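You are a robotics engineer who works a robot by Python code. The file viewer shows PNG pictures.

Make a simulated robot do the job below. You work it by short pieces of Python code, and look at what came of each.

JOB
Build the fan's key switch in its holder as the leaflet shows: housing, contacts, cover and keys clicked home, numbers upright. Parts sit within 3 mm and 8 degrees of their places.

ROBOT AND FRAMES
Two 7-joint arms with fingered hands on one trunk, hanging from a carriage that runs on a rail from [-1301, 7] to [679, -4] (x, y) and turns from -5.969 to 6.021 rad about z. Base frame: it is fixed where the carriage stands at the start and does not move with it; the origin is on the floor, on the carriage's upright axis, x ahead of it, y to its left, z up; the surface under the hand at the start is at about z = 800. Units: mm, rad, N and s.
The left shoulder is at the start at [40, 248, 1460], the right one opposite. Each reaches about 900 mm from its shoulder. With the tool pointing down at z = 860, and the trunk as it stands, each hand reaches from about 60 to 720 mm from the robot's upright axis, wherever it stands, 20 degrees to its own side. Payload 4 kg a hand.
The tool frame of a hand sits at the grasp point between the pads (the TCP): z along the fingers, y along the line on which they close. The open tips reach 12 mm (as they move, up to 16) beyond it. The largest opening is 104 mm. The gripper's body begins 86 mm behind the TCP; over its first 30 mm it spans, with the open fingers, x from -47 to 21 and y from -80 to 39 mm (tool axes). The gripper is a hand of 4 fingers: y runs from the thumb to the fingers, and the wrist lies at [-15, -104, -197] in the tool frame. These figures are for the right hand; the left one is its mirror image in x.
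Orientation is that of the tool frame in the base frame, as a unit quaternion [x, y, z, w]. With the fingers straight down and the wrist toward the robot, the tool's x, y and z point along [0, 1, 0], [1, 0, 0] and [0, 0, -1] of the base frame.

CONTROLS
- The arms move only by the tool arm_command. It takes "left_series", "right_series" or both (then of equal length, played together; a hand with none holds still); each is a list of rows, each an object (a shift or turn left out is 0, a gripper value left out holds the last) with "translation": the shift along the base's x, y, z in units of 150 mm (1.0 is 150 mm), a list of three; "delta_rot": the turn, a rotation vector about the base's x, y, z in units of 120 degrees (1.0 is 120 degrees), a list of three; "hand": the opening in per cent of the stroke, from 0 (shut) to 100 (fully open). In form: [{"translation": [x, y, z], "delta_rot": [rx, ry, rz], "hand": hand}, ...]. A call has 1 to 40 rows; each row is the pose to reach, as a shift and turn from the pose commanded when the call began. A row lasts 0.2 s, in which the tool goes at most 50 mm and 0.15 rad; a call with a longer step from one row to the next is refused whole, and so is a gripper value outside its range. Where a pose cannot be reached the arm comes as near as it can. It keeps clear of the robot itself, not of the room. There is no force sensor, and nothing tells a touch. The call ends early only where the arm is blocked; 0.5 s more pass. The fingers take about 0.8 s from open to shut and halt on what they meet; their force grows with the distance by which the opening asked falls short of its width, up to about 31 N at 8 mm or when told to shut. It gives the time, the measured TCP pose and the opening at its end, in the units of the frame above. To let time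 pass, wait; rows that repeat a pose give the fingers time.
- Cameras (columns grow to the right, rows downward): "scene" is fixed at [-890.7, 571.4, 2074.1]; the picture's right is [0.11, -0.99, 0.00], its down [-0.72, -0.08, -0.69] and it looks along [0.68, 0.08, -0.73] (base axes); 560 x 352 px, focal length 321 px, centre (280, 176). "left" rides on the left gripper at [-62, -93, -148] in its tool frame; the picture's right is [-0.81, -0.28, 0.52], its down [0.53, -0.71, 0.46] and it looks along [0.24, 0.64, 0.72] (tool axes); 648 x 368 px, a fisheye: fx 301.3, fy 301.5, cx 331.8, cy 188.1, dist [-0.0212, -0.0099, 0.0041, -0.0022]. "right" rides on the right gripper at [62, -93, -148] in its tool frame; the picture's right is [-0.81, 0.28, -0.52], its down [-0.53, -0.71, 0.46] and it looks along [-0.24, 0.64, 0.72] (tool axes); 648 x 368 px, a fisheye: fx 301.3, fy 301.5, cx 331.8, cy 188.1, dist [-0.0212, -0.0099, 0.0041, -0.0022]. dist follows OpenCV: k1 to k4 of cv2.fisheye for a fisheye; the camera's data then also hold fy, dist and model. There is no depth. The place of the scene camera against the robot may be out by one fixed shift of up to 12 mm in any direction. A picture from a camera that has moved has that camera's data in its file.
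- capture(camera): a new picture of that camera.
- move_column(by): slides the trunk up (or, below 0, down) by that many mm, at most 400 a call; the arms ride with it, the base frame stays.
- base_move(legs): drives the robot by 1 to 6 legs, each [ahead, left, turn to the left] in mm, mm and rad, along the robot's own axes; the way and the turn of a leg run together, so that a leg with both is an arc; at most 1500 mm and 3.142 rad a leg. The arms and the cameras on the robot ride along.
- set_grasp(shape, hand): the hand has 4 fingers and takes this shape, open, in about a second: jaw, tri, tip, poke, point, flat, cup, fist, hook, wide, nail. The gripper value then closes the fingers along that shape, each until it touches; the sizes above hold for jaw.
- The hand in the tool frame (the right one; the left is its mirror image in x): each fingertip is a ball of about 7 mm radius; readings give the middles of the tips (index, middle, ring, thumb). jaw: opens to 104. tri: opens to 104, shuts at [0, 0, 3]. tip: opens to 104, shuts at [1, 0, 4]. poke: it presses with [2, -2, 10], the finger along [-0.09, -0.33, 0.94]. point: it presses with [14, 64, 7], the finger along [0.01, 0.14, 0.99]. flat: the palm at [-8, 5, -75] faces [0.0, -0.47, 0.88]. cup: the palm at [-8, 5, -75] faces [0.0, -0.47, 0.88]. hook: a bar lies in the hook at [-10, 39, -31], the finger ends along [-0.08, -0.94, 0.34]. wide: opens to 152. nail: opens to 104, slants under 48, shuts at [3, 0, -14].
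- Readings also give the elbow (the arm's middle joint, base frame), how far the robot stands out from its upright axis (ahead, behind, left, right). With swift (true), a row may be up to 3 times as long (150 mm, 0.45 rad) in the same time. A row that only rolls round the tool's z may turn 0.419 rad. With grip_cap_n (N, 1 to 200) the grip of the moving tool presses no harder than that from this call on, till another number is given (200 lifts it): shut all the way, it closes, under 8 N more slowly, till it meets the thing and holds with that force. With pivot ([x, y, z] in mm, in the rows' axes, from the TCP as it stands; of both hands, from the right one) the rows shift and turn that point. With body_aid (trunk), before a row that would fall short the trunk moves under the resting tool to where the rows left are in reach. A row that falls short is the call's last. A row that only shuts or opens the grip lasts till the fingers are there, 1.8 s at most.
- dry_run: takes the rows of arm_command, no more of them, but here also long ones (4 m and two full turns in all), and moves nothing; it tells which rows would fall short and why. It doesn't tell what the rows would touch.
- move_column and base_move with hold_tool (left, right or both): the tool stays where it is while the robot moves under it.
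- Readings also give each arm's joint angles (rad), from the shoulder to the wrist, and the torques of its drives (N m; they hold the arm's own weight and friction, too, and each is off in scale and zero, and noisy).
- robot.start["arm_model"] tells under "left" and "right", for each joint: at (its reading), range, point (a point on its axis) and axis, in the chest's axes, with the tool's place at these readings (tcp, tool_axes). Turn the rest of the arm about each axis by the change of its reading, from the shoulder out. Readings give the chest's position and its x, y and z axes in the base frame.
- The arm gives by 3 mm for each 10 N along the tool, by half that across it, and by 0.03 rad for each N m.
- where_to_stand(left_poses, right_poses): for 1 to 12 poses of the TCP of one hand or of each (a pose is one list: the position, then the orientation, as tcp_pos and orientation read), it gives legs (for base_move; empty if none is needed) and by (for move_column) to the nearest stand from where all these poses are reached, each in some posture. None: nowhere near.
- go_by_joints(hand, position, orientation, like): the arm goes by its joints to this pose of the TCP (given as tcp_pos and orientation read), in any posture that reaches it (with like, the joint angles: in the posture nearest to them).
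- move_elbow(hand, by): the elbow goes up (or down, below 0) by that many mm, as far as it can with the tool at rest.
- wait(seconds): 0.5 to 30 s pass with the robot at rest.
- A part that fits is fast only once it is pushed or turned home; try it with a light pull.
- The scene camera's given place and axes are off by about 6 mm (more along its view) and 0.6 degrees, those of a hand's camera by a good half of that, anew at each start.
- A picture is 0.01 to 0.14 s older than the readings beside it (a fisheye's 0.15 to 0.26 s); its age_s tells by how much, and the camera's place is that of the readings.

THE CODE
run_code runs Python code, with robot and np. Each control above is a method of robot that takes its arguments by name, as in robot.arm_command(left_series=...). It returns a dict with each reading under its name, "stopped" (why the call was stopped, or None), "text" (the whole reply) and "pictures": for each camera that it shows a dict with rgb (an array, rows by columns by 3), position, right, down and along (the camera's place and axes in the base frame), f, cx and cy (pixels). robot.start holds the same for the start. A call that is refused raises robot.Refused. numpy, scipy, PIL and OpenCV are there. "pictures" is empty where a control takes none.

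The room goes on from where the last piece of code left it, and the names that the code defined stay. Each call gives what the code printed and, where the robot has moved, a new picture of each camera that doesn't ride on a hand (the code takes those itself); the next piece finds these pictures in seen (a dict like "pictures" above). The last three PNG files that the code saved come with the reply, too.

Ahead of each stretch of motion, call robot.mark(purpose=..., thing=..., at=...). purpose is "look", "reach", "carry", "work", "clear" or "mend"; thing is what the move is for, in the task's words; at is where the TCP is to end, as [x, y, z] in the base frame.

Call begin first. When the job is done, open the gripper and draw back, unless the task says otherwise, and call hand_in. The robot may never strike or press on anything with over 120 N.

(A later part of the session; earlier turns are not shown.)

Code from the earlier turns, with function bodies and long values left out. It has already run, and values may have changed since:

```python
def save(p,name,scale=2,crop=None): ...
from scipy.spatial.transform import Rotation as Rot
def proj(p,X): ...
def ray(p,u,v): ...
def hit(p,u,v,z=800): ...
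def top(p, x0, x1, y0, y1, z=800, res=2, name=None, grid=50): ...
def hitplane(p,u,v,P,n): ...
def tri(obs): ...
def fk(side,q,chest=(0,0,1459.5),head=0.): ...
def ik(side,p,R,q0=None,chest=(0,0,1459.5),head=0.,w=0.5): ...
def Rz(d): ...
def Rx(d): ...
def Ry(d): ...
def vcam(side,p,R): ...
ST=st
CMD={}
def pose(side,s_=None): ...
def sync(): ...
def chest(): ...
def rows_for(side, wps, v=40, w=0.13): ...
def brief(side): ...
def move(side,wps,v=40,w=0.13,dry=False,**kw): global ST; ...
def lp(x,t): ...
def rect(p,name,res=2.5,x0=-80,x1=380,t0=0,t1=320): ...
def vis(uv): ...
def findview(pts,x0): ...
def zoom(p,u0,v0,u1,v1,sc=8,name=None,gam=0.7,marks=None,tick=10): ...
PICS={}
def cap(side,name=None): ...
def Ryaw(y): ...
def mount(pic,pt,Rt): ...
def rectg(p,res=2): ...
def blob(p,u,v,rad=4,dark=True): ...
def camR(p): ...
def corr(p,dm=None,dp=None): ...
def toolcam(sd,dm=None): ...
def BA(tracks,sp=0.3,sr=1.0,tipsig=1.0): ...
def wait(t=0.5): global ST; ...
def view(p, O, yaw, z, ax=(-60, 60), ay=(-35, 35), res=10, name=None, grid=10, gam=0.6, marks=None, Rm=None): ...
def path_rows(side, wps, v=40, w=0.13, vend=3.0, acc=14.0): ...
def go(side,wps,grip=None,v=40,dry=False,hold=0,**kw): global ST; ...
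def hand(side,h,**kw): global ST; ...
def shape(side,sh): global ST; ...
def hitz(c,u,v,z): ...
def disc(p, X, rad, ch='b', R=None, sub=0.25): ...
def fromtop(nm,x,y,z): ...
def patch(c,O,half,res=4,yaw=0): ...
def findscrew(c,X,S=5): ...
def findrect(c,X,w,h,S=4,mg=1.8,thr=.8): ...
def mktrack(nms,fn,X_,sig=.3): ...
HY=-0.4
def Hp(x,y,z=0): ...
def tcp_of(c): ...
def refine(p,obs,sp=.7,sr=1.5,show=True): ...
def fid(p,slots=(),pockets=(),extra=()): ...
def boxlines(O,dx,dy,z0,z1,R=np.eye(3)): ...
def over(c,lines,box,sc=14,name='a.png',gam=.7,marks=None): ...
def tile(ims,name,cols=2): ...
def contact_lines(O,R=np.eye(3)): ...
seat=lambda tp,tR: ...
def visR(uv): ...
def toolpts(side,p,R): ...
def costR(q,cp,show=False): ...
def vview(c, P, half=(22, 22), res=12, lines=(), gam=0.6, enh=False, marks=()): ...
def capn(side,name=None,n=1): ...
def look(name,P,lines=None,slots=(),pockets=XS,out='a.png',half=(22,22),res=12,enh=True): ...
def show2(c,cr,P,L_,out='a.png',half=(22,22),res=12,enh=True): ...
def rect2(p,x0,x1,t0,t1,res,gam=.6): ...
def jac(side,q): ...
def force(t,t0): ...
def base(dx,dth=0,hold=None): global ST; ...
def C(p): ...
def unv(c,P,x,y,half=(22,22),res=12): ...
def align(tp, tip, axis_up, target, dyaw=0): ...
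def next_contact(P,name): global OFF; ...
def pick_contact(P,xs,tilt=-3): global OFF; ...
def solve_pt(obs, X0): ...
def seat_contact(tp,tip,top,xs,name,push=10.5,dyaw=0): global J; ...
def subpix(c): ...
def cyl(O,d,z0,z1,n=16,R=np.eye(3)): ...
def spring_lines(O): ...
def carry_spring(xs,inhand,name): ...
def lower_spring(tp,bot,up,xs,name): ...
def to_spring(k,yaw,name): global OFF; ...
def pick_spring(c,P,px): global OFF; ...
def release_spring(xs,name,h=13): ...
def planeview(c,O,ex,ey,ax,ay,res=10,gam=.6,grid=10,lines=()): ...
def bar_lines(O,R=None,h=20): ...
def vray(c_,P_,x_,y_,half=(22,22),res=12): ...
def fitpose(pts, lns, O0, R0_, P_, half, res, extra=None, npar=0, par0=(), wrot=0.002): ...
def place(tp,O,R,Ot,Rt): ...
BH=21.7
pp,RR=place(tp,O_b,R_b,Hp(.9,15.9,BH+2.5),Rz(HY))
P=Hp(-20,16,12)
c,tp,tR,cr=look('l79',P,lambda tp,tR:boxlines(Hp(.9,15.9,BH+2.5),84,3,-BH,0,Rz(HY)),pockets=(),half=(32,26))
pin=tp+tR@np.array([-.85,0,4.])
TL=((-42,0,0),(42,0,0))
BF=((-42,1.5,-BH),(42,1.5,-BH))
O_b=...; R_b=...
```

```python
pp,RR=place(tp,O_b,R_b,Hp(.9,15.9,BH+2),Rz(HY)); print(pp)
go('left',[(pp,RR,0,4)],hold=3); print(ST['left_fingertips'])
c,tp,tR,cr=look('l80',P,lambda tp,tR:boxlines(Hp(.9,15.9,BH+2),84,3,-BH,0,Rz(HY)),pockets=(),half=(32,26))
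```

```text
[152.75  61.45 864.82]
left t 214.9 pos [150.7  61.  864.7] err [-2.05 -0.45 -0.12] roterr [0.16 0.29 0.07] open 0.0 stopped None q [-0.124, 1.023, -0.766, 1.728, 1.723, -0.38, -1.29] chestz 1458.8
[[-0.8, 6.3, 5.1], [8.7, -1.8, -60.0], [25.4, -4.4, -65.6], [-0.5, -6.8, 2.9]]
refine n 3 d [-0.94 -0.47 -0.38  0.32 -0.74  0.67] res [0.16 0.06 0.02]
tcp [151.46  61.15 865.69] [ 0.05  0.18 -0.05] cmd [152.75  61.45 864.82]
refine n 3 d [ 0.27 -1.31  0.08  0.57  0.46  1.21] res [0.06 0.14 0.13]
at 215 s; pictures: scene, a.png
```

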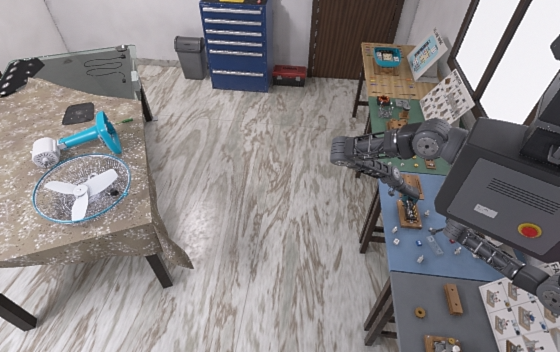

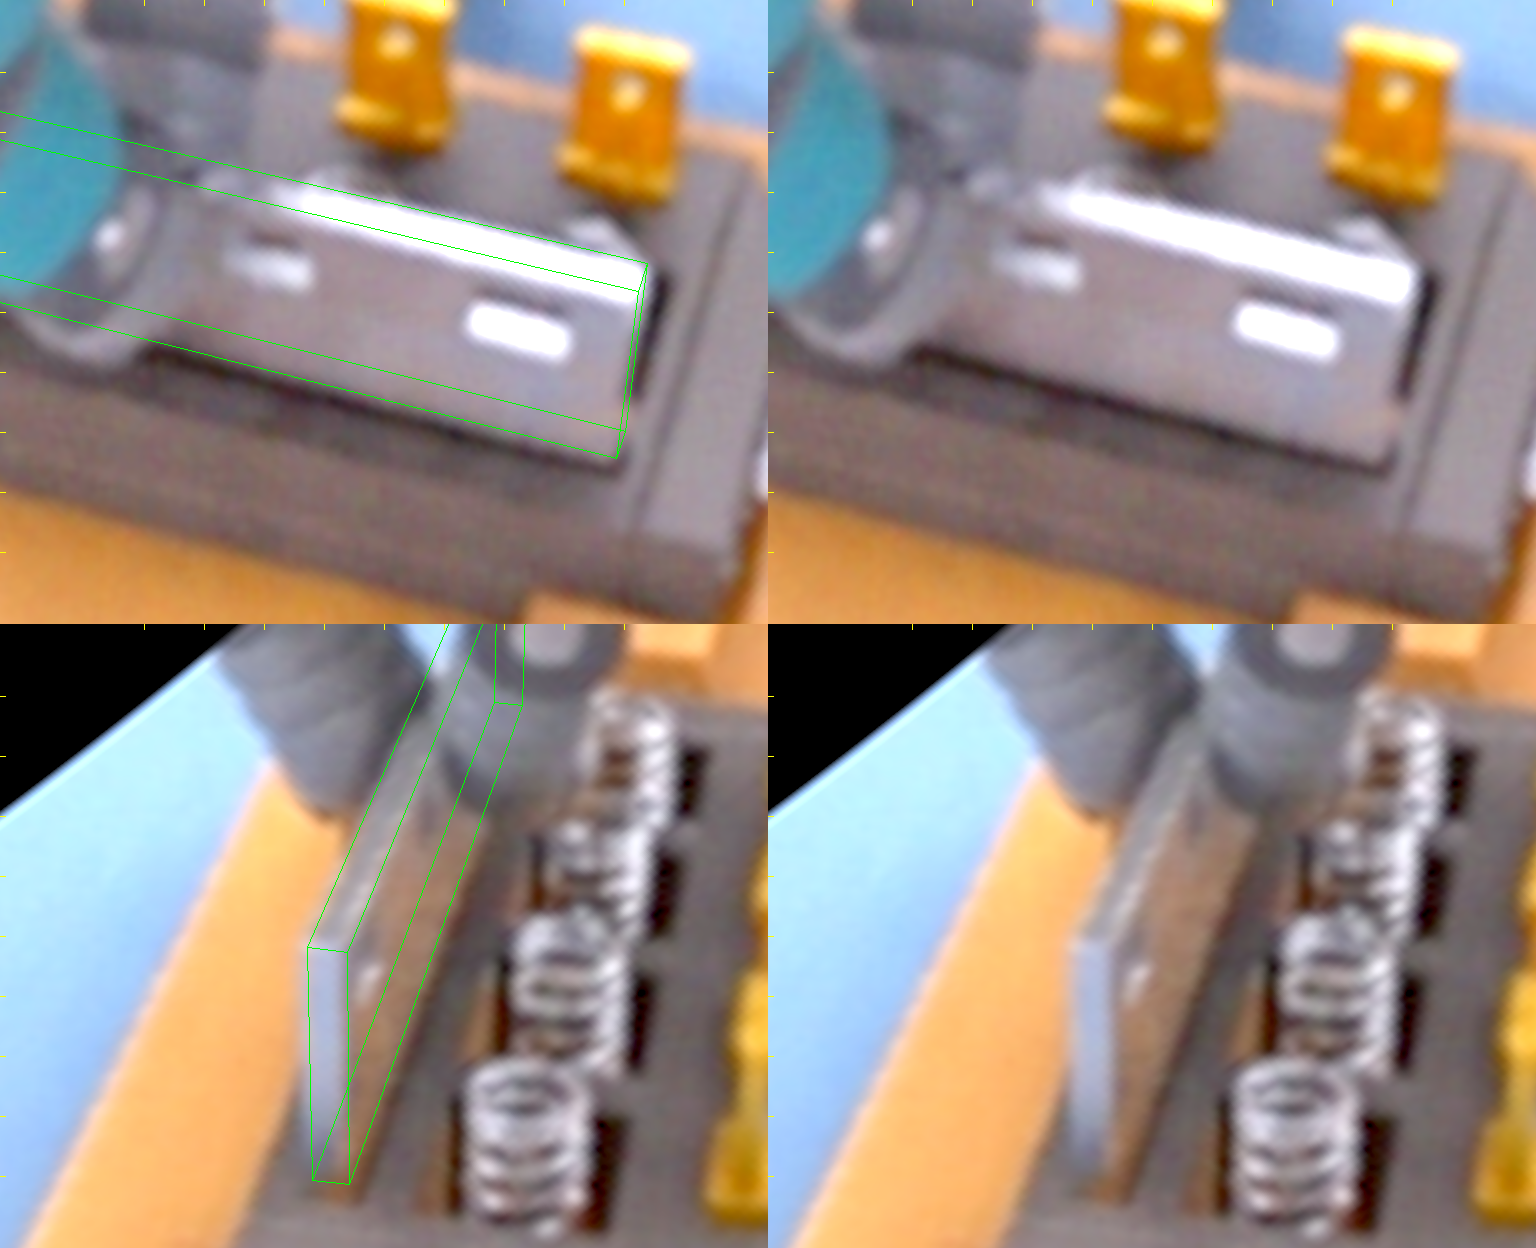

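```python
pp=CMD['left'][0]; t0=np.array(ST['left_joint torques']); J=jac('left',ST['left_joint angles'])
go('left',[(pp+[0,-.35,-.6],None,0,1.5),(pp+[0,-.35,-4],None,0,1.5),(pp+[0,-.35,-8],None,0,2.5)],hold=3); print(ST['left_fingertips'],force(ST['left_joint torques'],t0))
c,tp,tR,cr=look('l81',P,lambda tp,tR:boxlines(Hp(.9,15.9,BH-6),84,3,-BH+6,0,Rz(HY)),pockets=(),half=(32,26))
```

```text
left t 216.6 pos [151.2  60.5 857.3] err [-1.55 -0.6   0.48] roterr [0.05 0.29 0.07] open 0.0 stopped None q [-0.127, 0.997, -0.759, 1.696, 1.738, -0.387, -1.325] chestz 1458.8
[[-0.8, 6.3, 5.1], [8.7, -1.8, -60.0], [25.4, -4.4, -65.6], [-1.5, -6.8, 3.0]] [ 0.21 -0.05  0.12]
refine n 3 d [-0.29 -0.16 -1.18  0.12 -0.1   1.12] res [0.2  0.12 0.05]
tcp [151.54  61.45 857.33] [ 0.01  0.19 -0.03] cmd [152.75  61.1  856.82]
refine n 3 d [ 0.22 -1.16 -0.13  0.21  0.64  1.49] res [0.18 0.1  0.21]
at 217 s; pictures: scene, a.png
```

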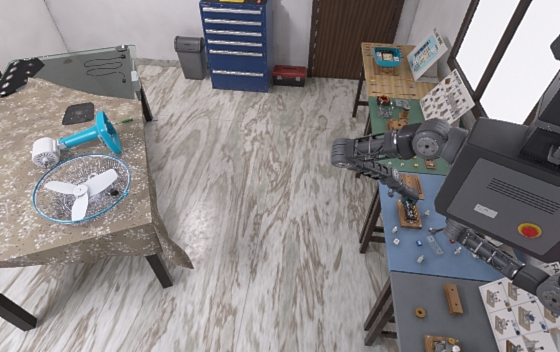

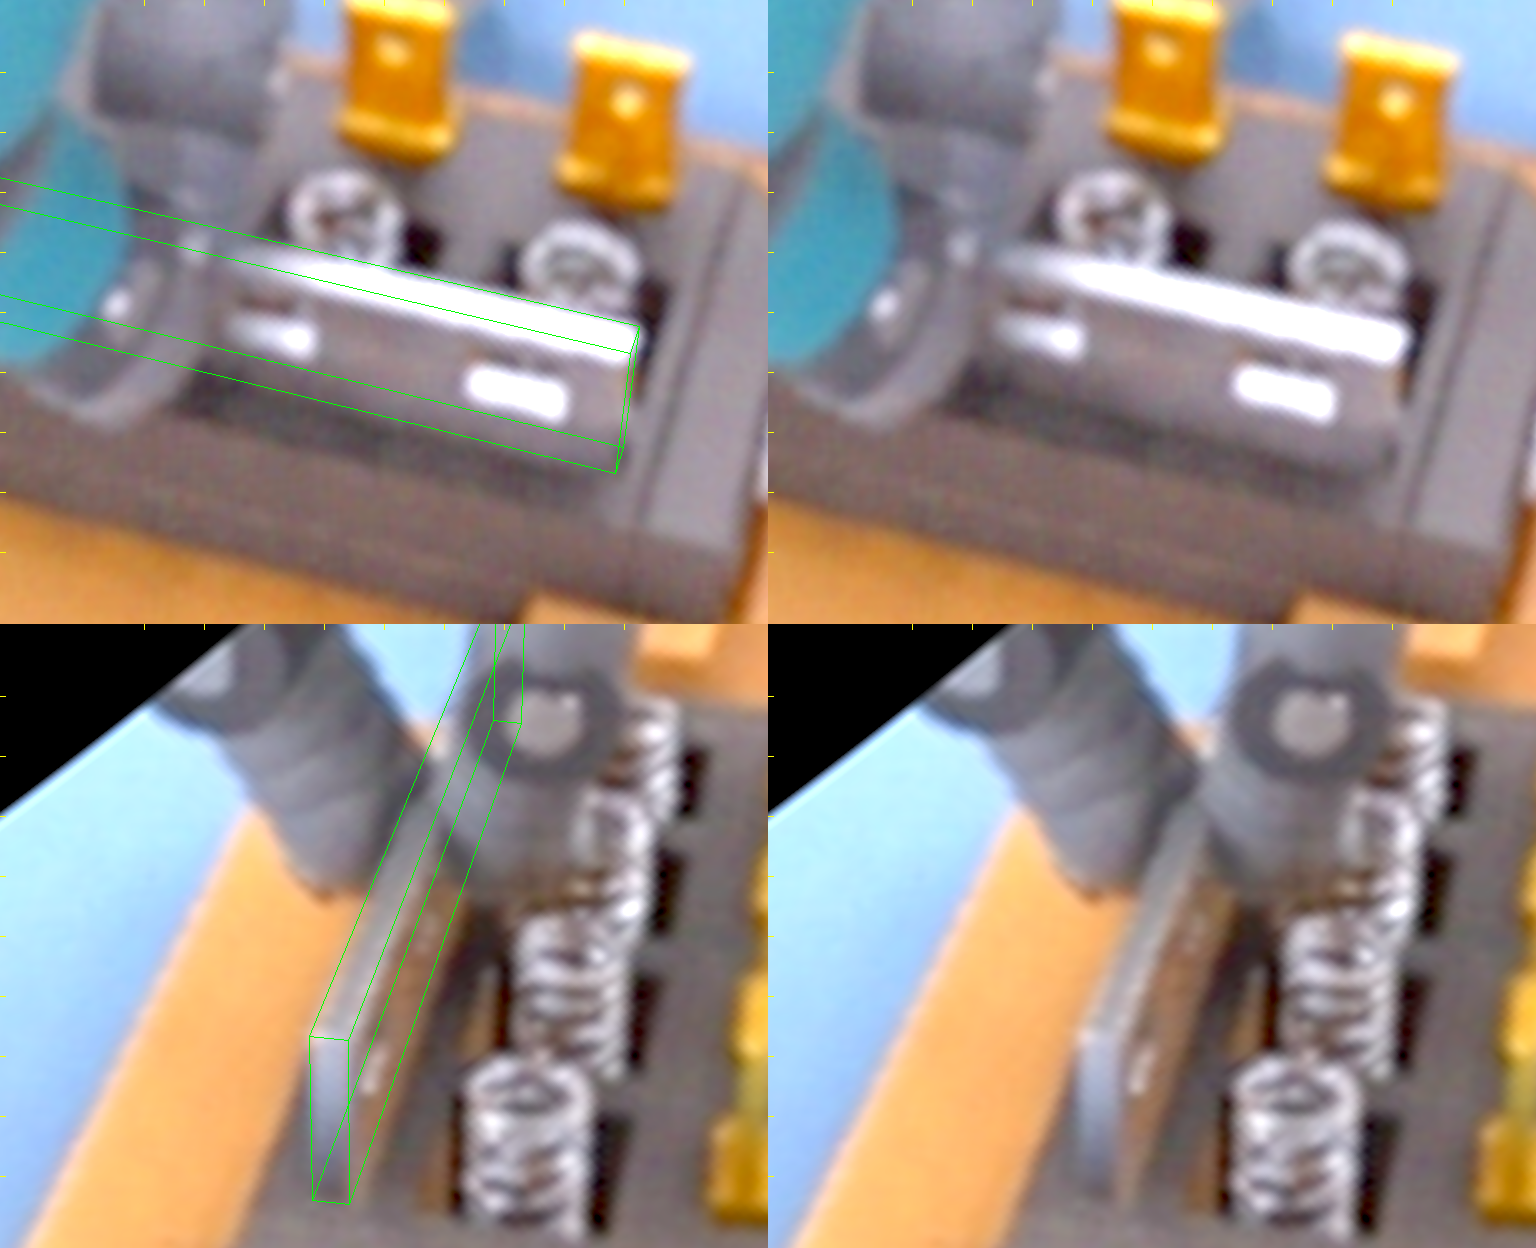

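```python
pp=CMD['left'][0]
go('left',[(pp+[0,0,-2.5],None,0,2.5)],grip=6,grip_cap_n=3)
robot.mark(purpose='clear',thing='latch bar',at=(pp+[0,0,20]).tolist())
go('left',[(pp+[0,0,20],None,6,8)],hold=3); print(ST['left_fingertips'])
c,tp,tR,cr=look('l82',Hp(-10,16,5),None,pockets=(),half=(42,26),res=9)
```

```text
left t 218.3 pos [151.3  61.9 855.4] err [-1.45  0.8   1.08] roterr [0.16 0.29 0.07] open 5.5 stopped None q [-0.127, 0.991, -0.759, 1.689, 1.74, -0.391, -1.333] chestz 1458.9
left t 219.8 pos [149.3  61.6 878.1] err [-3.45  0.5   1.28] roterr [0.16 0.29 0.07] open 5.1 stopped None q [-0.129, 1.056, -0.763, 1.773, 1.698, -0.372, -1.239] chestz 1458.9
[[-0.4, 10.8, 5.1], [9.8, -4.6, -47.2], [24.9, -8.0, -55.0], [0.0, -11.7, 3.5]]
refine n 3 d [ 1.02  0.55 -0.68 -0.49  1.28  1.22] res [0.13 0.14 0.1 ]
tcp [150.75  61.85 877.95] [ 0.12  0.24 -0.02] cmd [152.75  61.1  876.82]
refine n 3 d [ 0.24 -1.1  -0.15  0.48  0.51  1.32] res [0.13 0.1  0.17]
at 220 s; pictures: scene, a.png
```

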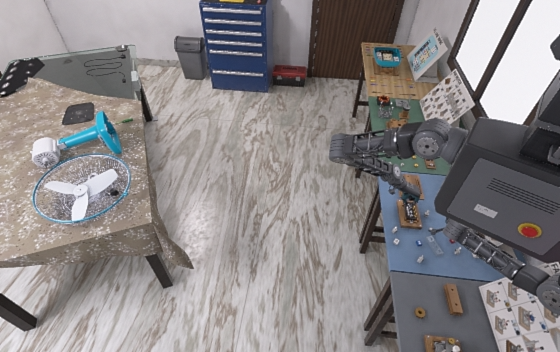

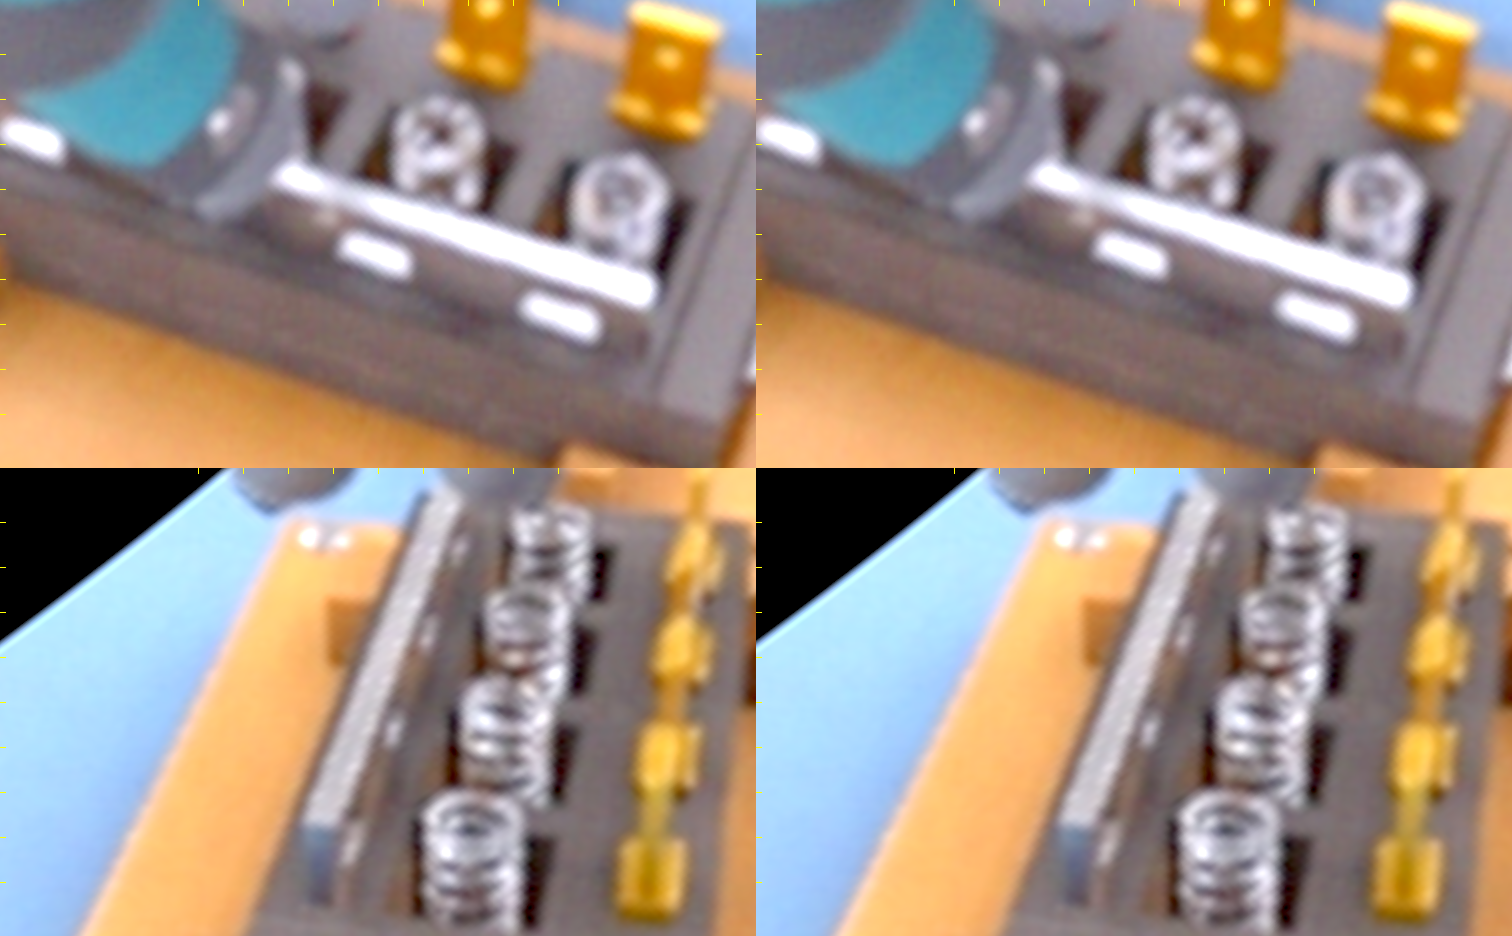

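```python
show2(c,cr,Hp(-10,16,5),boxlines(Hp(.9,15.9,10),84,3,-10,0,Rz(HY)),'a.png',(42,26),9)
LF=[]
for k_,p_ in PICS.items():
    cc=corr(p_); X_=np.array([205,-192-120*.5,803+120*.866]); d_=X_-cc['position']
    if d_@cc['along']>0:
        u_,v_=proj(cc,X_)
        if 30<u_<600 and 20<v_<340: LF.append((round(np.linalg.norm(d_)),k_,round(u_),round(v_)))
print(sorted(LF)[:14])
```

```text
[(212, 'l2', 544, 219), (240, 'l4', 328, 61), (240, 'l5', 327, 61), (265, 'l10', 170, 102), (265, 'l8', 169, 102), (265, 'l9', 170, 102), (276, 'l7', 200, 126), (309, 'l3', 337, 217), (378, 'l1', 598, 145), (387, 'l39r', 400, 201), (387, 'l40r', 400, 201), (387, 'l42r', 400, 201), (387, 'l43r', 400, 200), (387, 'l44r', 400, 200)]
at 220 s; pictures: a.png
```

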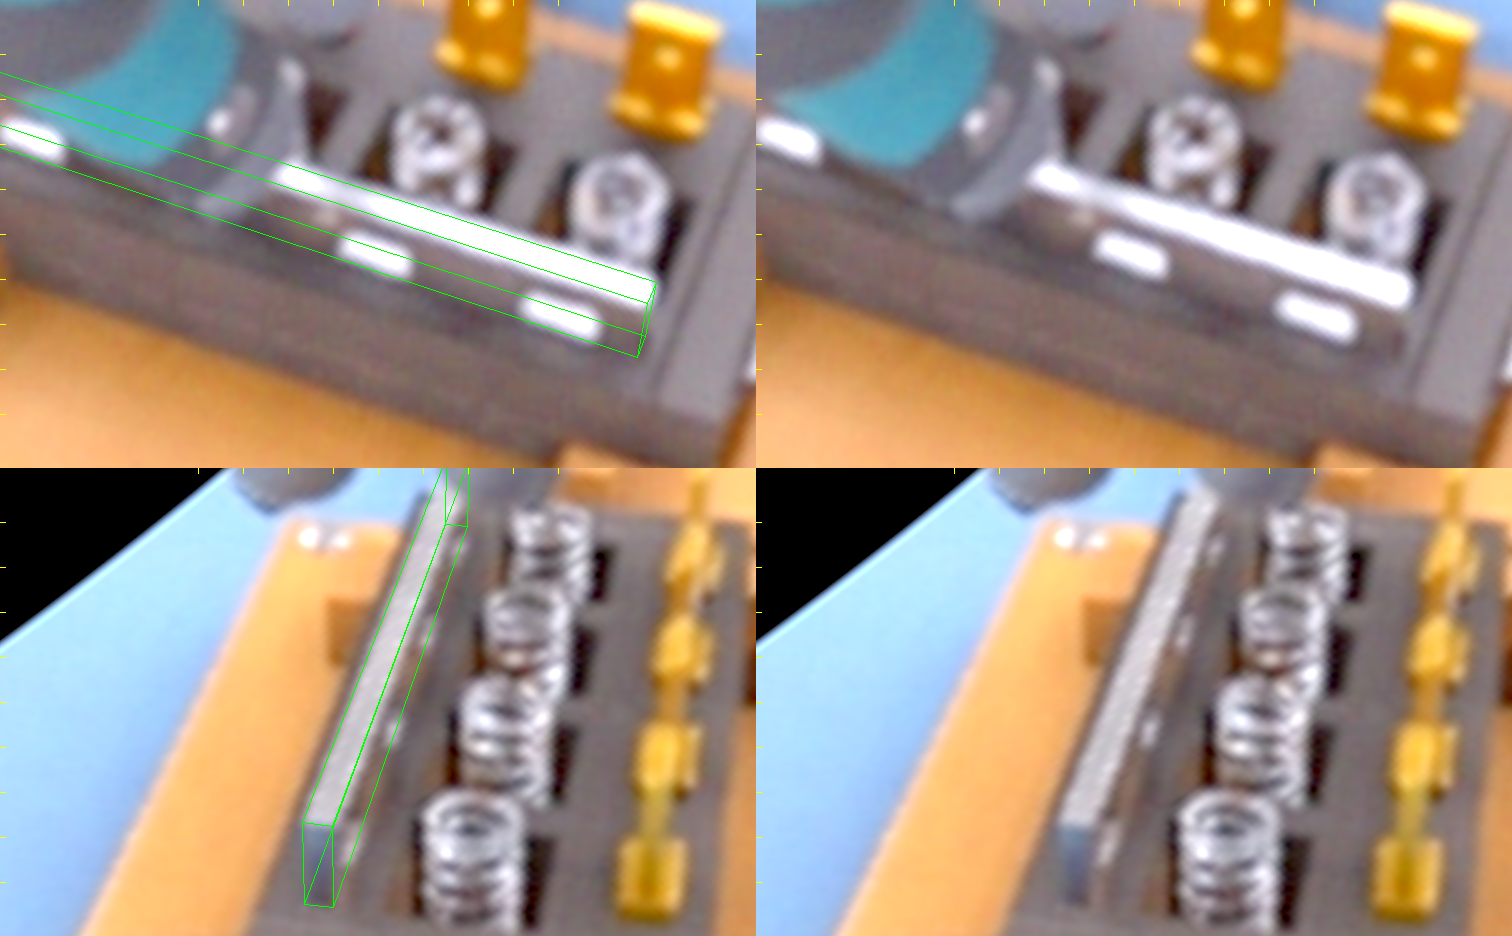

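```python
tile([rect2(corr(PICS[k_]),50,270,90,190,7) for k_ in ['l4','l2']],'a.png',1)
tile([rect2(corr(PICS[k_]),160,300,5,75,11) for k_ in ['l72','l4']],'b.png',1)
```

```text
at 220 s; pictures: a.png, b.png
```

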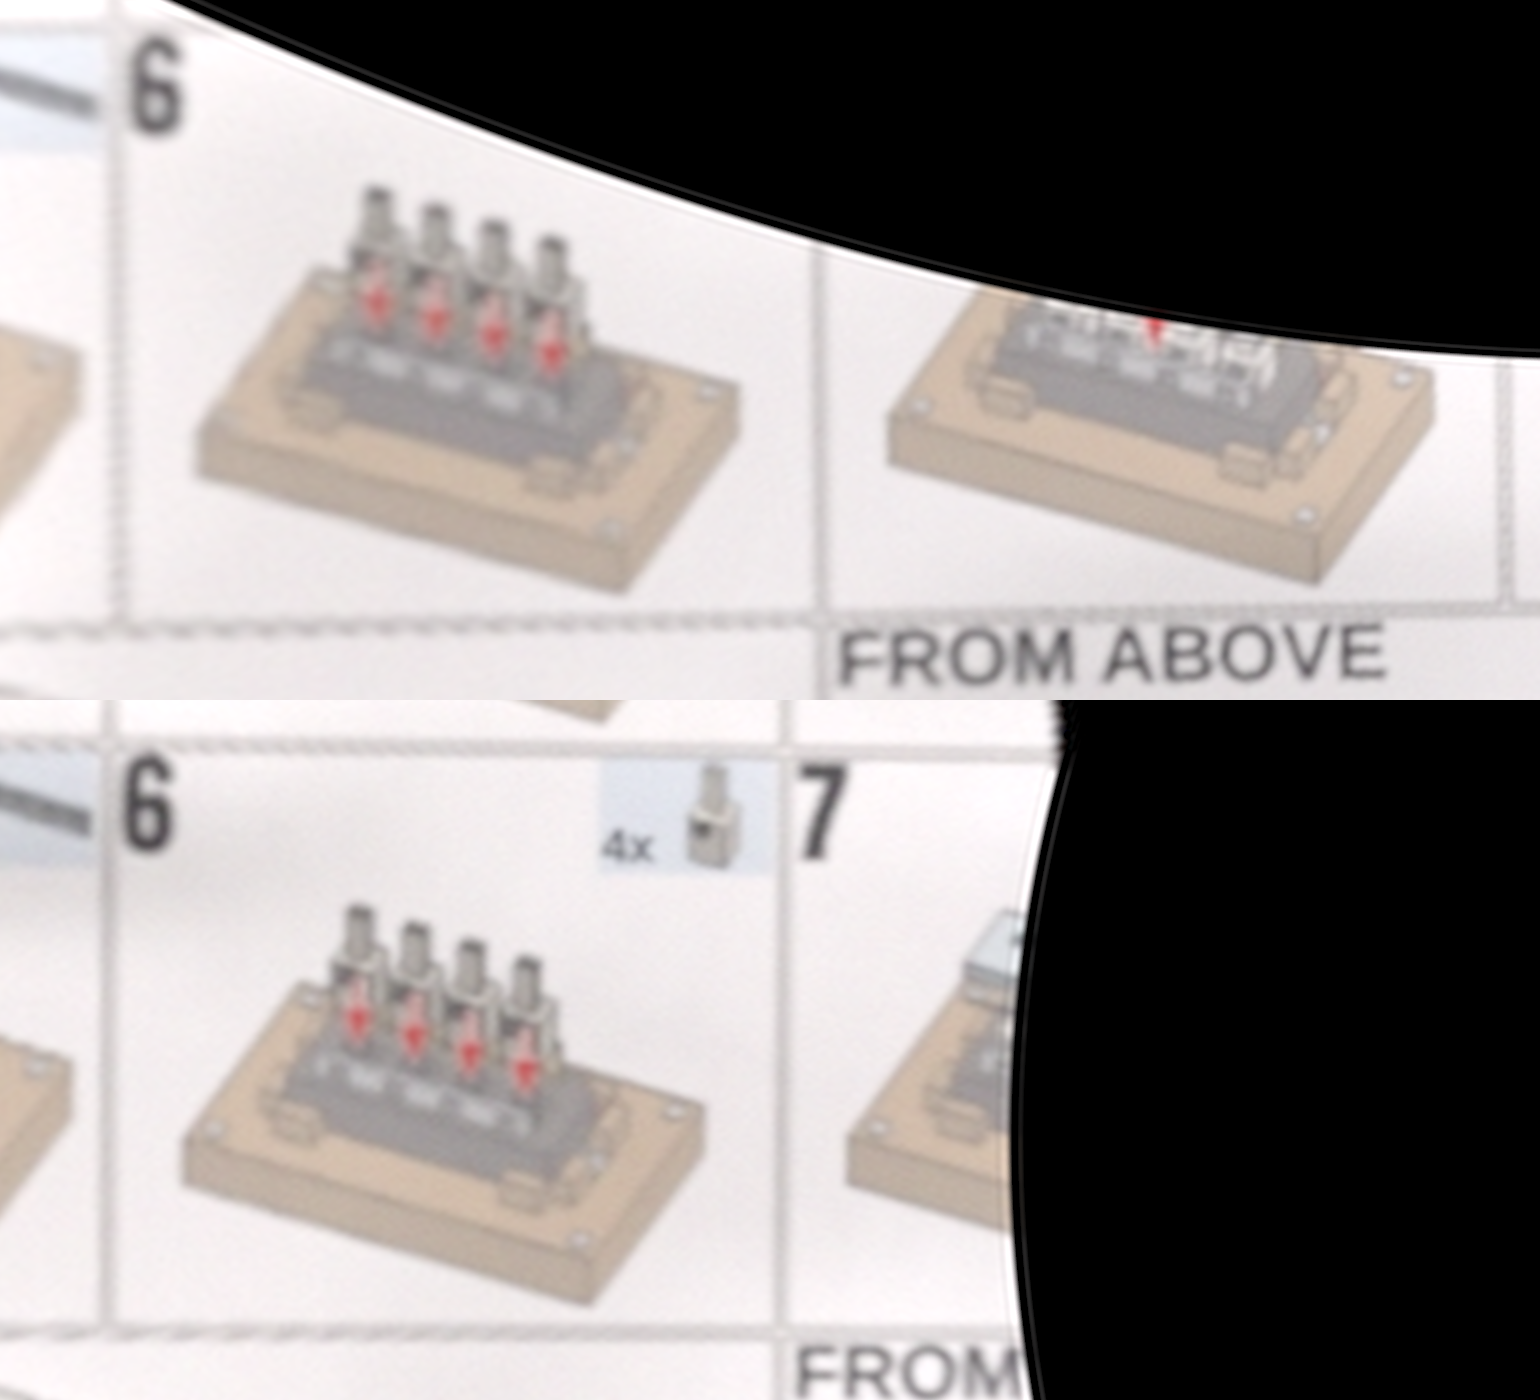

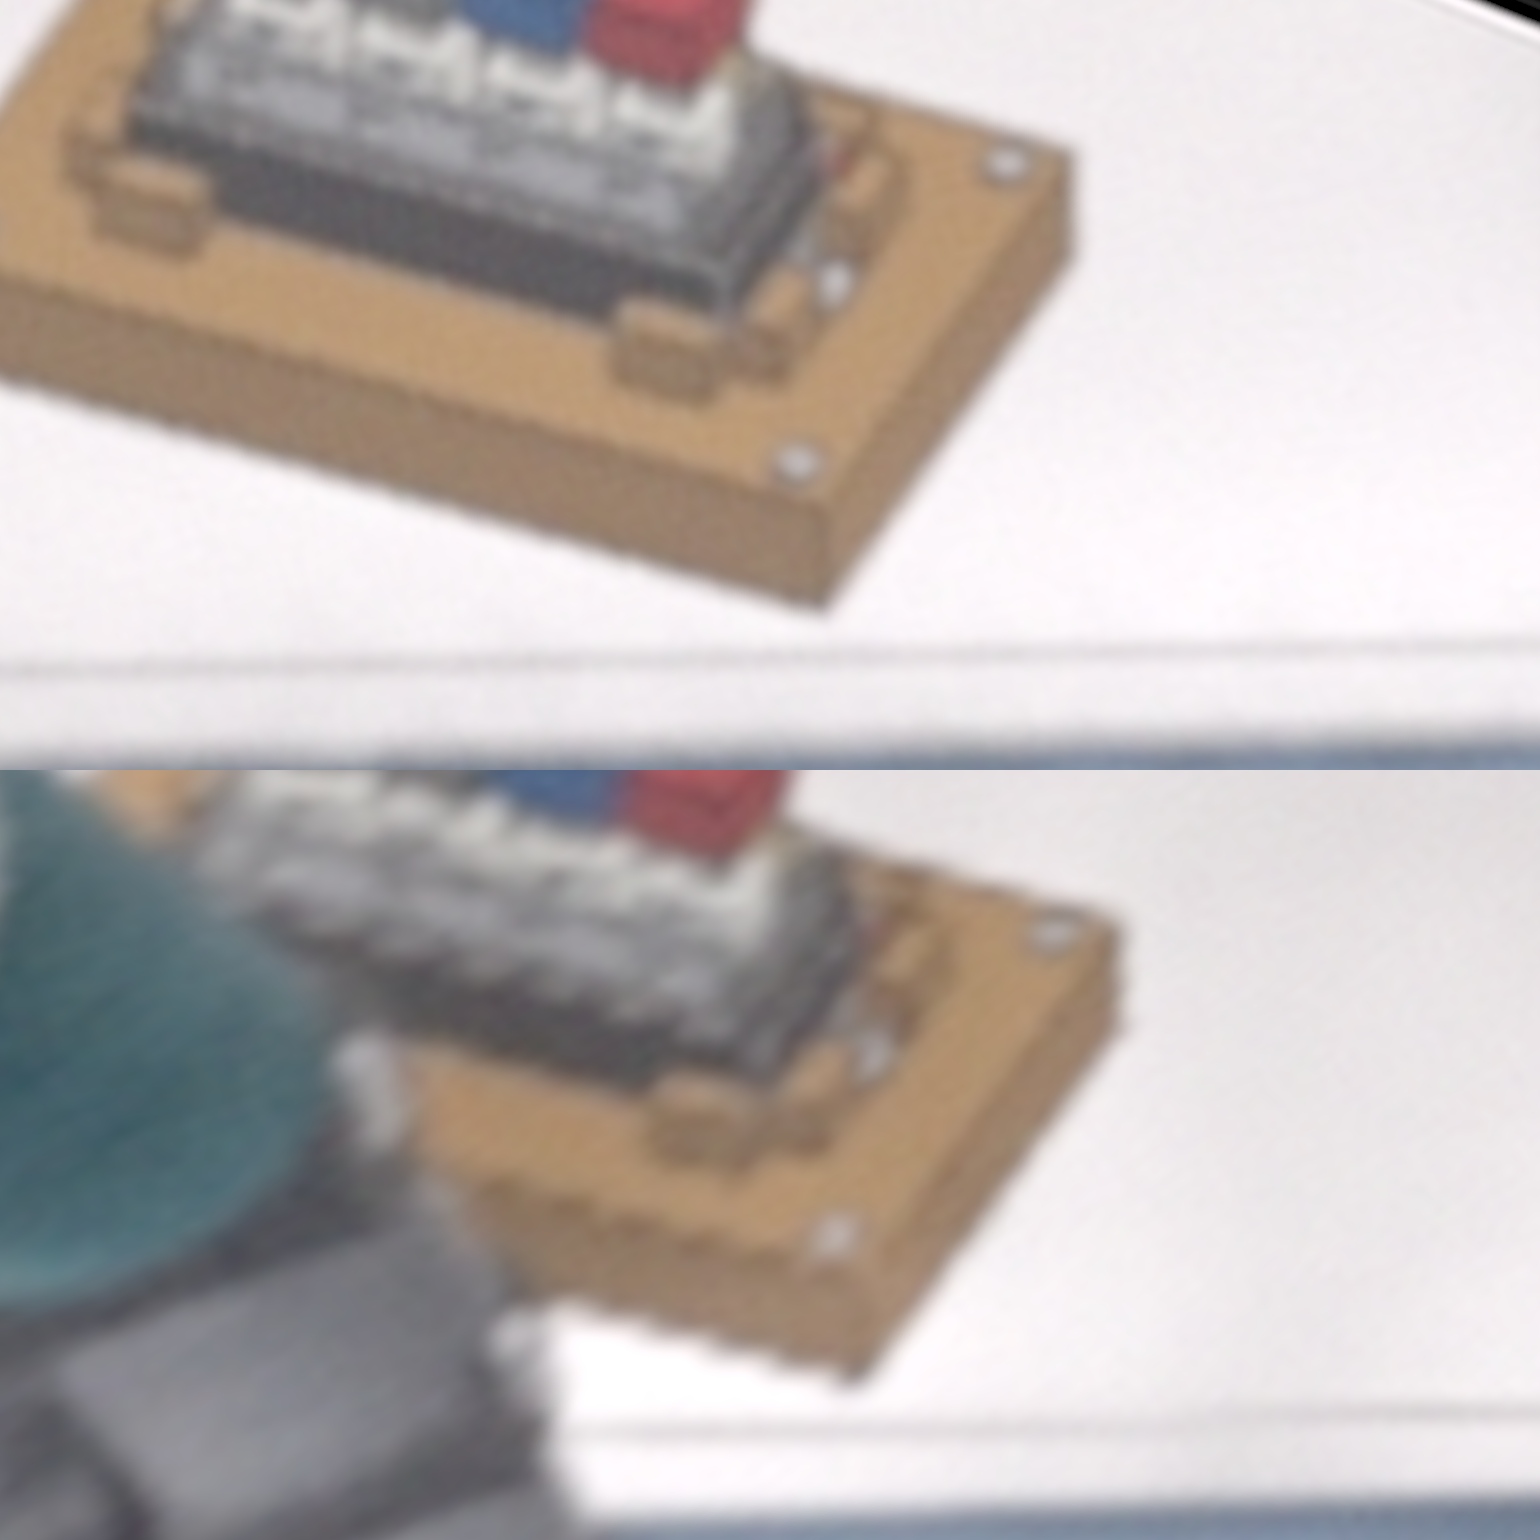

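```python
CC={}
def cam(k):
    if k not in CC:
        import io,contextlib
        with contextlib.redirect_stdout(io.StringIO()): CC[k]=fid(PICS[k])
    return CC[k]
def views_of(X,n=14):
    out=[]; seenp=[]
    for k_,p_ in PICS.items():
        cc=corr(p_); d_=np.array(X)-cc['position']
        if d_@cc['along']<=0: continue
        u_,v_=proj(cc,np.array(X,float))
        if 25<u_<625 and 12<v_<356 and not any(np.linalg.norm(cc['position']-s_)<25 for s_ in seenp):
            seenp.append(cc['position']); out.append((round(np.linalg.norm(d_)),k_,round(u_),round(v_),tuple(cc['position'].round())))
    return sorted(out)[:n]
for o_ in views_of([159,-40,820]): print(o_)
P=np.array([159,-40,820.])
tile([vview(cam(k_),P,(20,24),12) for k_ in ['l72','l76','l77r','l77','l59','l52']],'a.png',3)
```

```text
(242, 'l76', 564, 111, (np.float64(288.0), np.float64(58.0), np.float64(1001.0)))
(249, 'l23', 352, 170, (np.float64(118.0), np.float64(126.0), np.float64(1001.0)))
(250, 'l59', 400, 122, (np.float64(174.0), np.float64(136.0), np.float64(997.0)))
(251, 'l18', 435, 75, (np.float64(220.0), np.float64(142.0), np.float64(981.0)))
(265, 'l11', 314, 182, (np.float64(85.0), np.float64(137.0), np.float64(1002.0)))
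(268, 'l17', 442, 98, (np.float64(218.0), np.float64(142.0), np.float64(1007.0)))
(268, 'l19', 369, 189, (np.float64(119.0), np.float64(121.0), np.float64(1030.0)))
(269, 'l57a', 303, 214, (np.float64(40.0), np.float64(129.0), np.float64(992.0)))
(277, 'l71', 281, 296, (np.float64(198.0), np.float64(141.0), np.float64(1027.0)))
(278, 'r6', 221, 134, (np.float64(-62.0), np.float64(22.0), np.float64(977.0)))
(279, 'l49', 480, 74, (np.float64(261.0), np.float64(141.0), np.float64(1006.0)))
(282, 'l56', 306, 226, (np.float64(52.0), np.float64(130.0), np.float64(1017.0)))
(284, 'l81', 322, 182, (np.float64(93.0), np.float64(177.0), np.float64(990.0)))
(287, 'l78', 335, 179, (np.float64(74.0), np.float64(165.0), np.float64(1002.0)))
at 220 s; pictures: a.png
```

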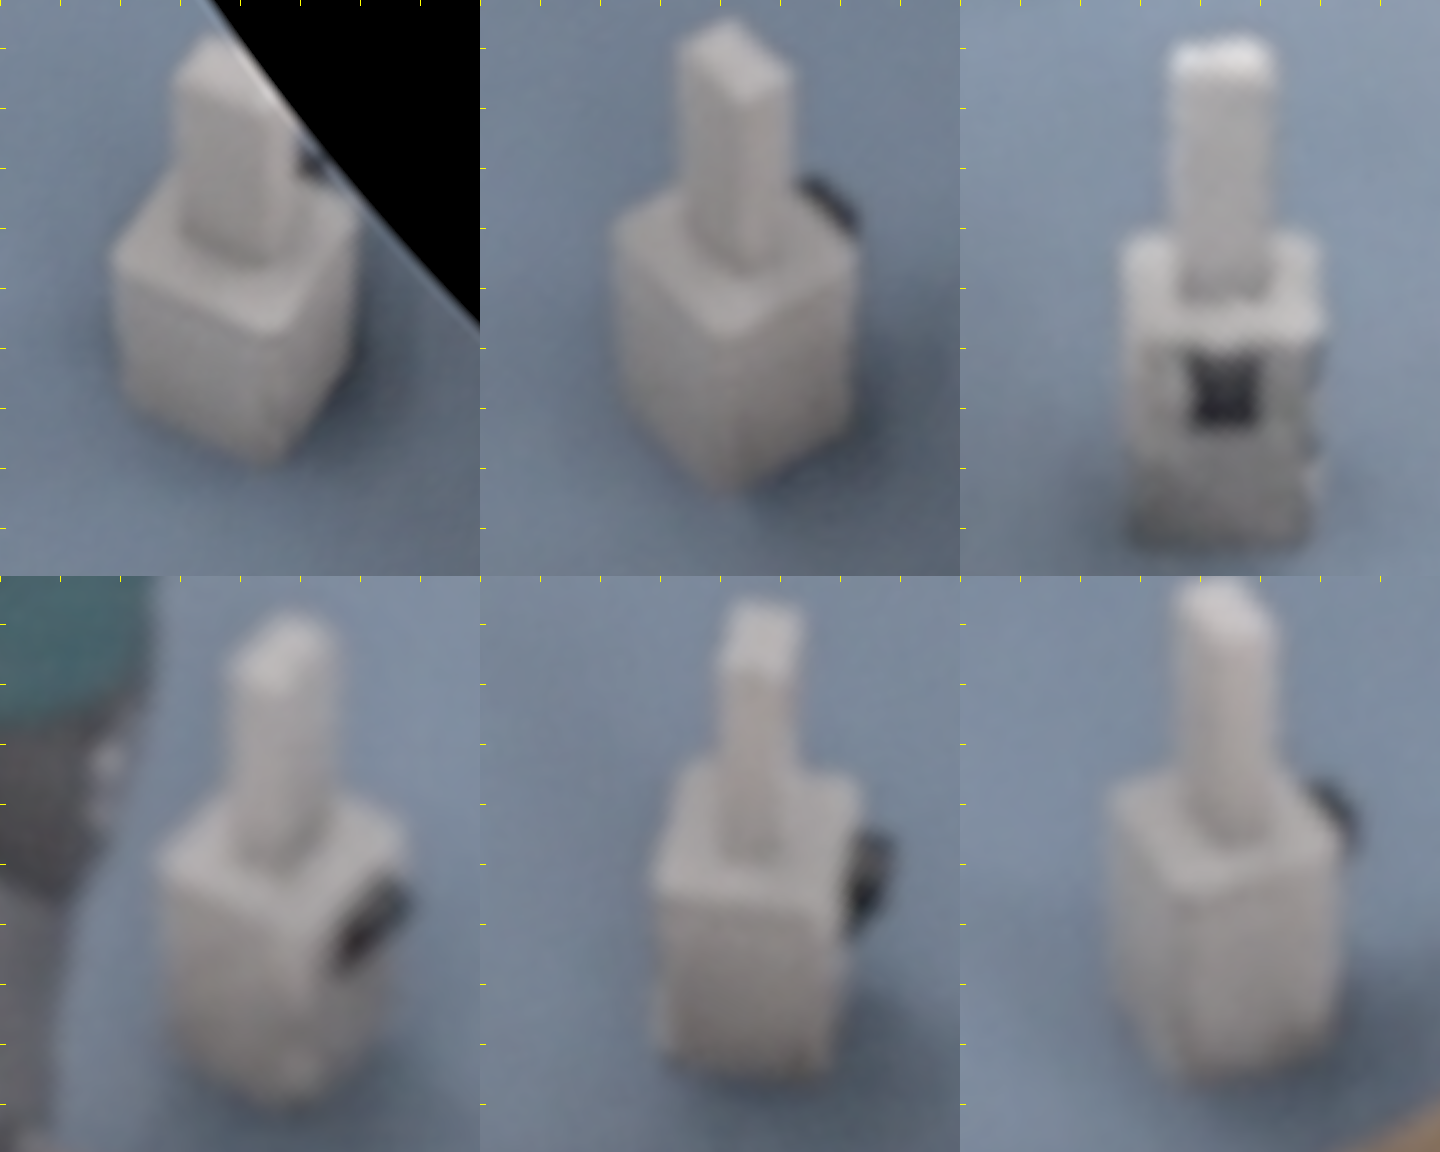

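```python
ca,cb,cc_=cam('l76'),cam('l77r'),cam('l59')
T=lambda sx,sy:(lambda q:(sx*q[0]/2,sy*q[1]/2,q[2]))
Bm=lambda sx,sy:(lambda q:(sx*q[0]/2,sy*q[1]/2,0))
S_=lambda q:(0,q[4],q[3])
pts=[(ca,132,232,T(-1,-1)),(ca,248,335,T(1,-1)),(ca,380,258,T(1,1)),(ca,248,493,Bm(1,-1)),(ca,256,60,S_),
(cb,165,335,T(1,1)),(cb,362,335,T(-1,1)),(cb,165,240,T(1,-1)),(cb,355,235,T(-1,-1)),(cb,168,548,Bm(1,1)),(cb,348,548,Bm(-1,1)),(cb,262,58,S_),
(cc_,172,314,T(1,-1)),(cc_,358,336,T(1,1)),(cc_,380,202,T(-1,1)),(cc_,205,186,T(-1,-1)),(cc_,282,62,S_)]
O1,R1,par=fitpose(pts,[],[159,-40,800],Rz(74),P,(20,24),12,par0=(15,14,24,46,0),extra=lambda O,R,q:R[2,:2]*300)
del T
def pl_lines(O,R,bh=24,th=46): return boxlines(O,15,14,0,bh,R)+boxlines(O,8,5,bh,th,R)+boxlines(np.array(O)+R@[0,8.5,0],6,3,bh-6,bh-2,R)
tile([vview(cam(k_),P,(20,26),12,lines=pl_lines(O1,R1,par[2],par[3])) for k_ in ['l72','l76','l77r','l77','l59','l52']],'a.png',3)
```

```text
O [155.62 -40.78 800.9 ] rot [ 0.01 -0.   75.91] par [15.49 14.66 21.46 42.81 -0.21] res [-0.2 -0.2  0.3  0.2 -0.  -0.2 -0.4  0.2  0.2  0.5  0.1 -0.3 -0.2 -0.1  0.2 -0.2 -0.1 -0.2  0.1  0.2  0.   0.1 -0.1  0.2  0.1  0.4  0.  -0.  -0.2
  0.   0.  -0.6  0.3 -0.   0.1 -0.1 -0.3  0.  -0.   0.4 -0.  -0.   0.   0.2 -0.3 -0.4  0.   0.   0.2  0.1 -0.1  0.1  0. ]
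at 220 s; pictures: a.png
```

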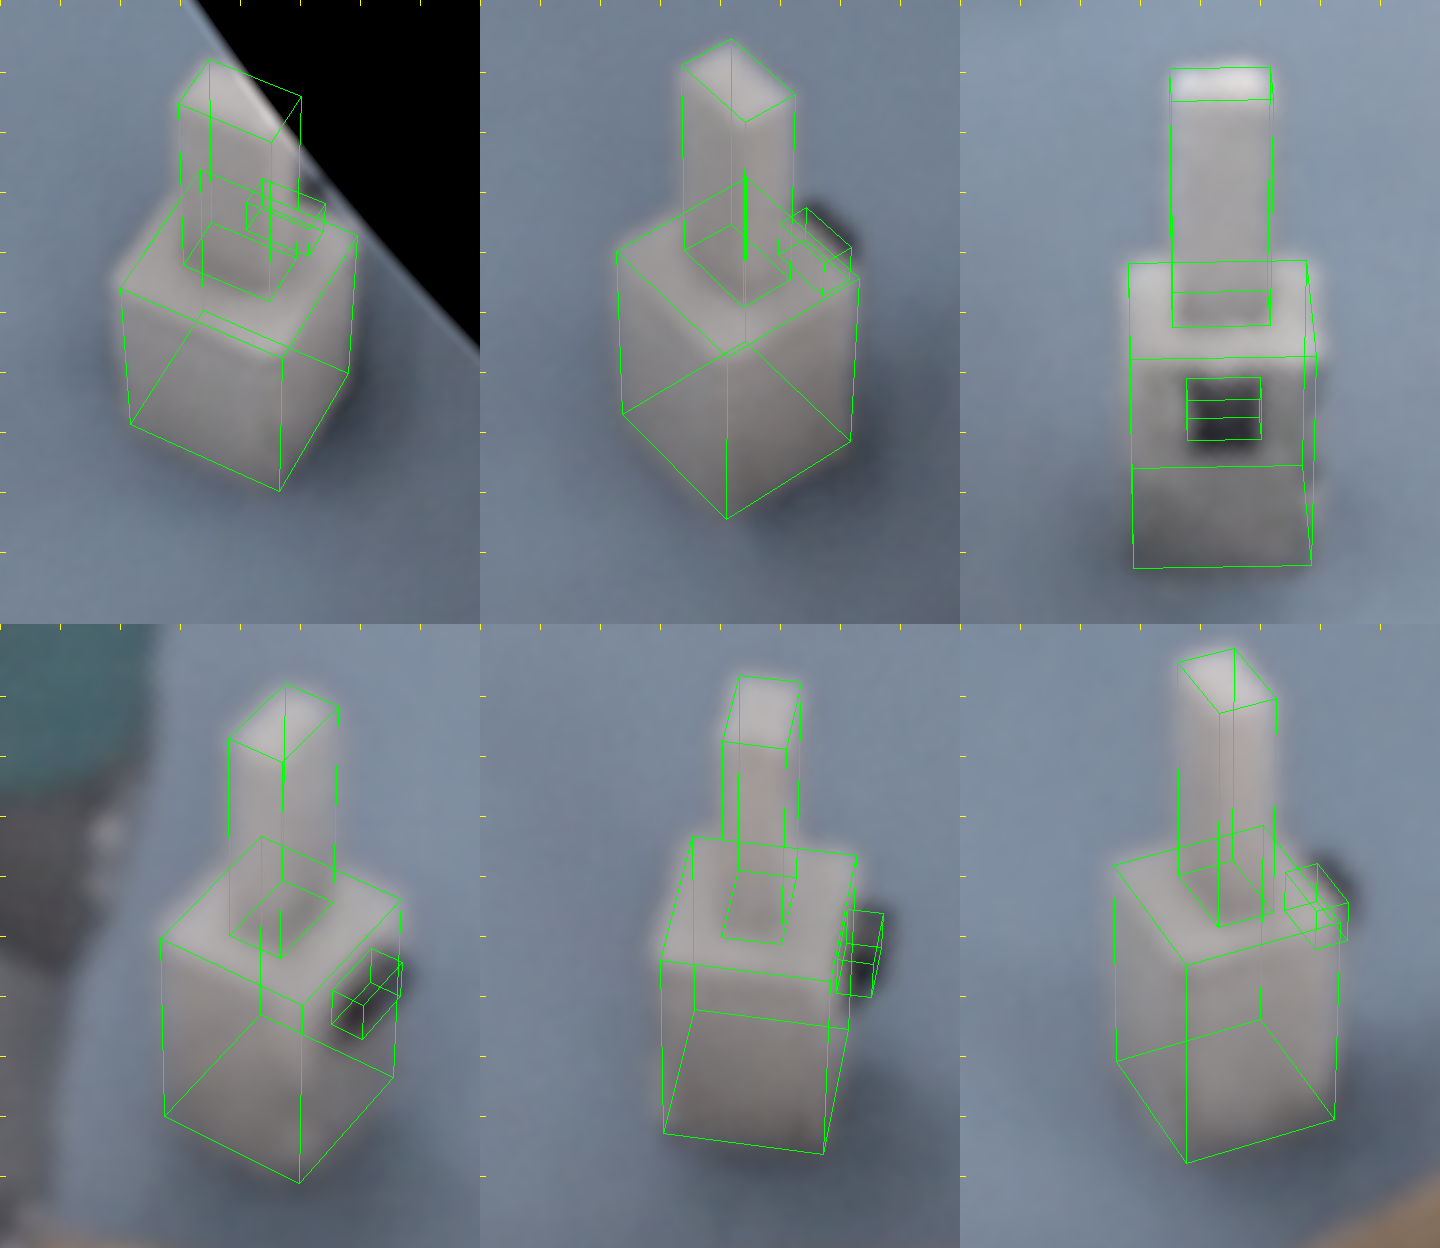

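```python
def pl_lines(O,R,bh=22,th=43.5): return boxlines(O,15,14,0,bh,R)+boxlines(O,8,5,bh,th,R)+boxlines(np.array(O)+R@[0,9,0],6,4,bh-6,bh-2,R)
PL={2:np.array([-43,-137,820.]),3:np.array([-104,33,820.]),4:np.array([35,122,820.])}
for i_,X_ in PL.items():
    vs=views_of(X_,30); print(i_,[(a[0],a[1],[int(t) for t in a[4]]) for a in vs])
```

```text
2 [(158, 'l8', [5, -86, 961]), (192, 'l7', [4, -86, 998]), (327, 'l57a', [40, 129, 992]), (345, 'l56', [52, 130, 1017]), (353, 'l11', [85, 137, 1002]), (357, 'l23', [118, 126, 1001]), (371, 'l19', [119, 121, 1030]), (371, 'l78', [74, 165, 1002]), (379, 'l77', [89, 156, 1021]), (382, 'l81', [93, 177, 990]), (398, 'l74', [179, 137, 1004]), (418, 'l69', [199, 139, 1020]), (425, 'l66', [224, 139, 1003]), (432, 'r1', [-164, -135, 1234]), (446, 'l61', [245, 139, 1020])]
3 [(243, 'l57a', [40, 129, 992]), (270, 'l56', [52, 130, 1017]), (282, 'l11', [85, 137, 1002]), (287, 'l78', [74, 165, 1002]), (298, 'l81', [93, 177, 990]), (304, 'l77', [89, 156, 1021]), (354, 'l74', [179, 137, 1004]), (379, 'l69', [199, 139, 1020]), (390, 'l66', [224, 139, 1003]), (416, 'l61', [245, 139, 1020]), (451, 'r1', [-164, -135, 1234])]
4 [(172, 'l57a', [40, 129, 992]), (188, 'l81', [93, 177, 990]), (189, 'l11', [85, 137, 1002]), (191, 'l78', [74, 165, 1002]), (198, 'l56', [52, 130, 1017]), (199, 'l23', [118, 126, 1001]), (211, 'l77', [89, 156, 1021]), (227, 'l19', [119, 121, 1030]), (234, 'l74', [179, 137, 1004]), (260, 'l69', [199, 139, 1020]), (264, 'l66', [224, 139, 1003]), (290, 'l61', [245, 139, 1020])]
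at 220 s; pictures: none, as the robot has not moved
```

```python
VK={2:['l8','l57a','l74'],3:['l57a','l11','l74'],4:['l57a','l81','l74']}
tile([vview(cam(k_),PL[i_],(20,24),10) for i_ in (2,3,4) for k_ in VK[i_]],'a.png',3)
```

```text
at 220 s; pictures: a.png
```

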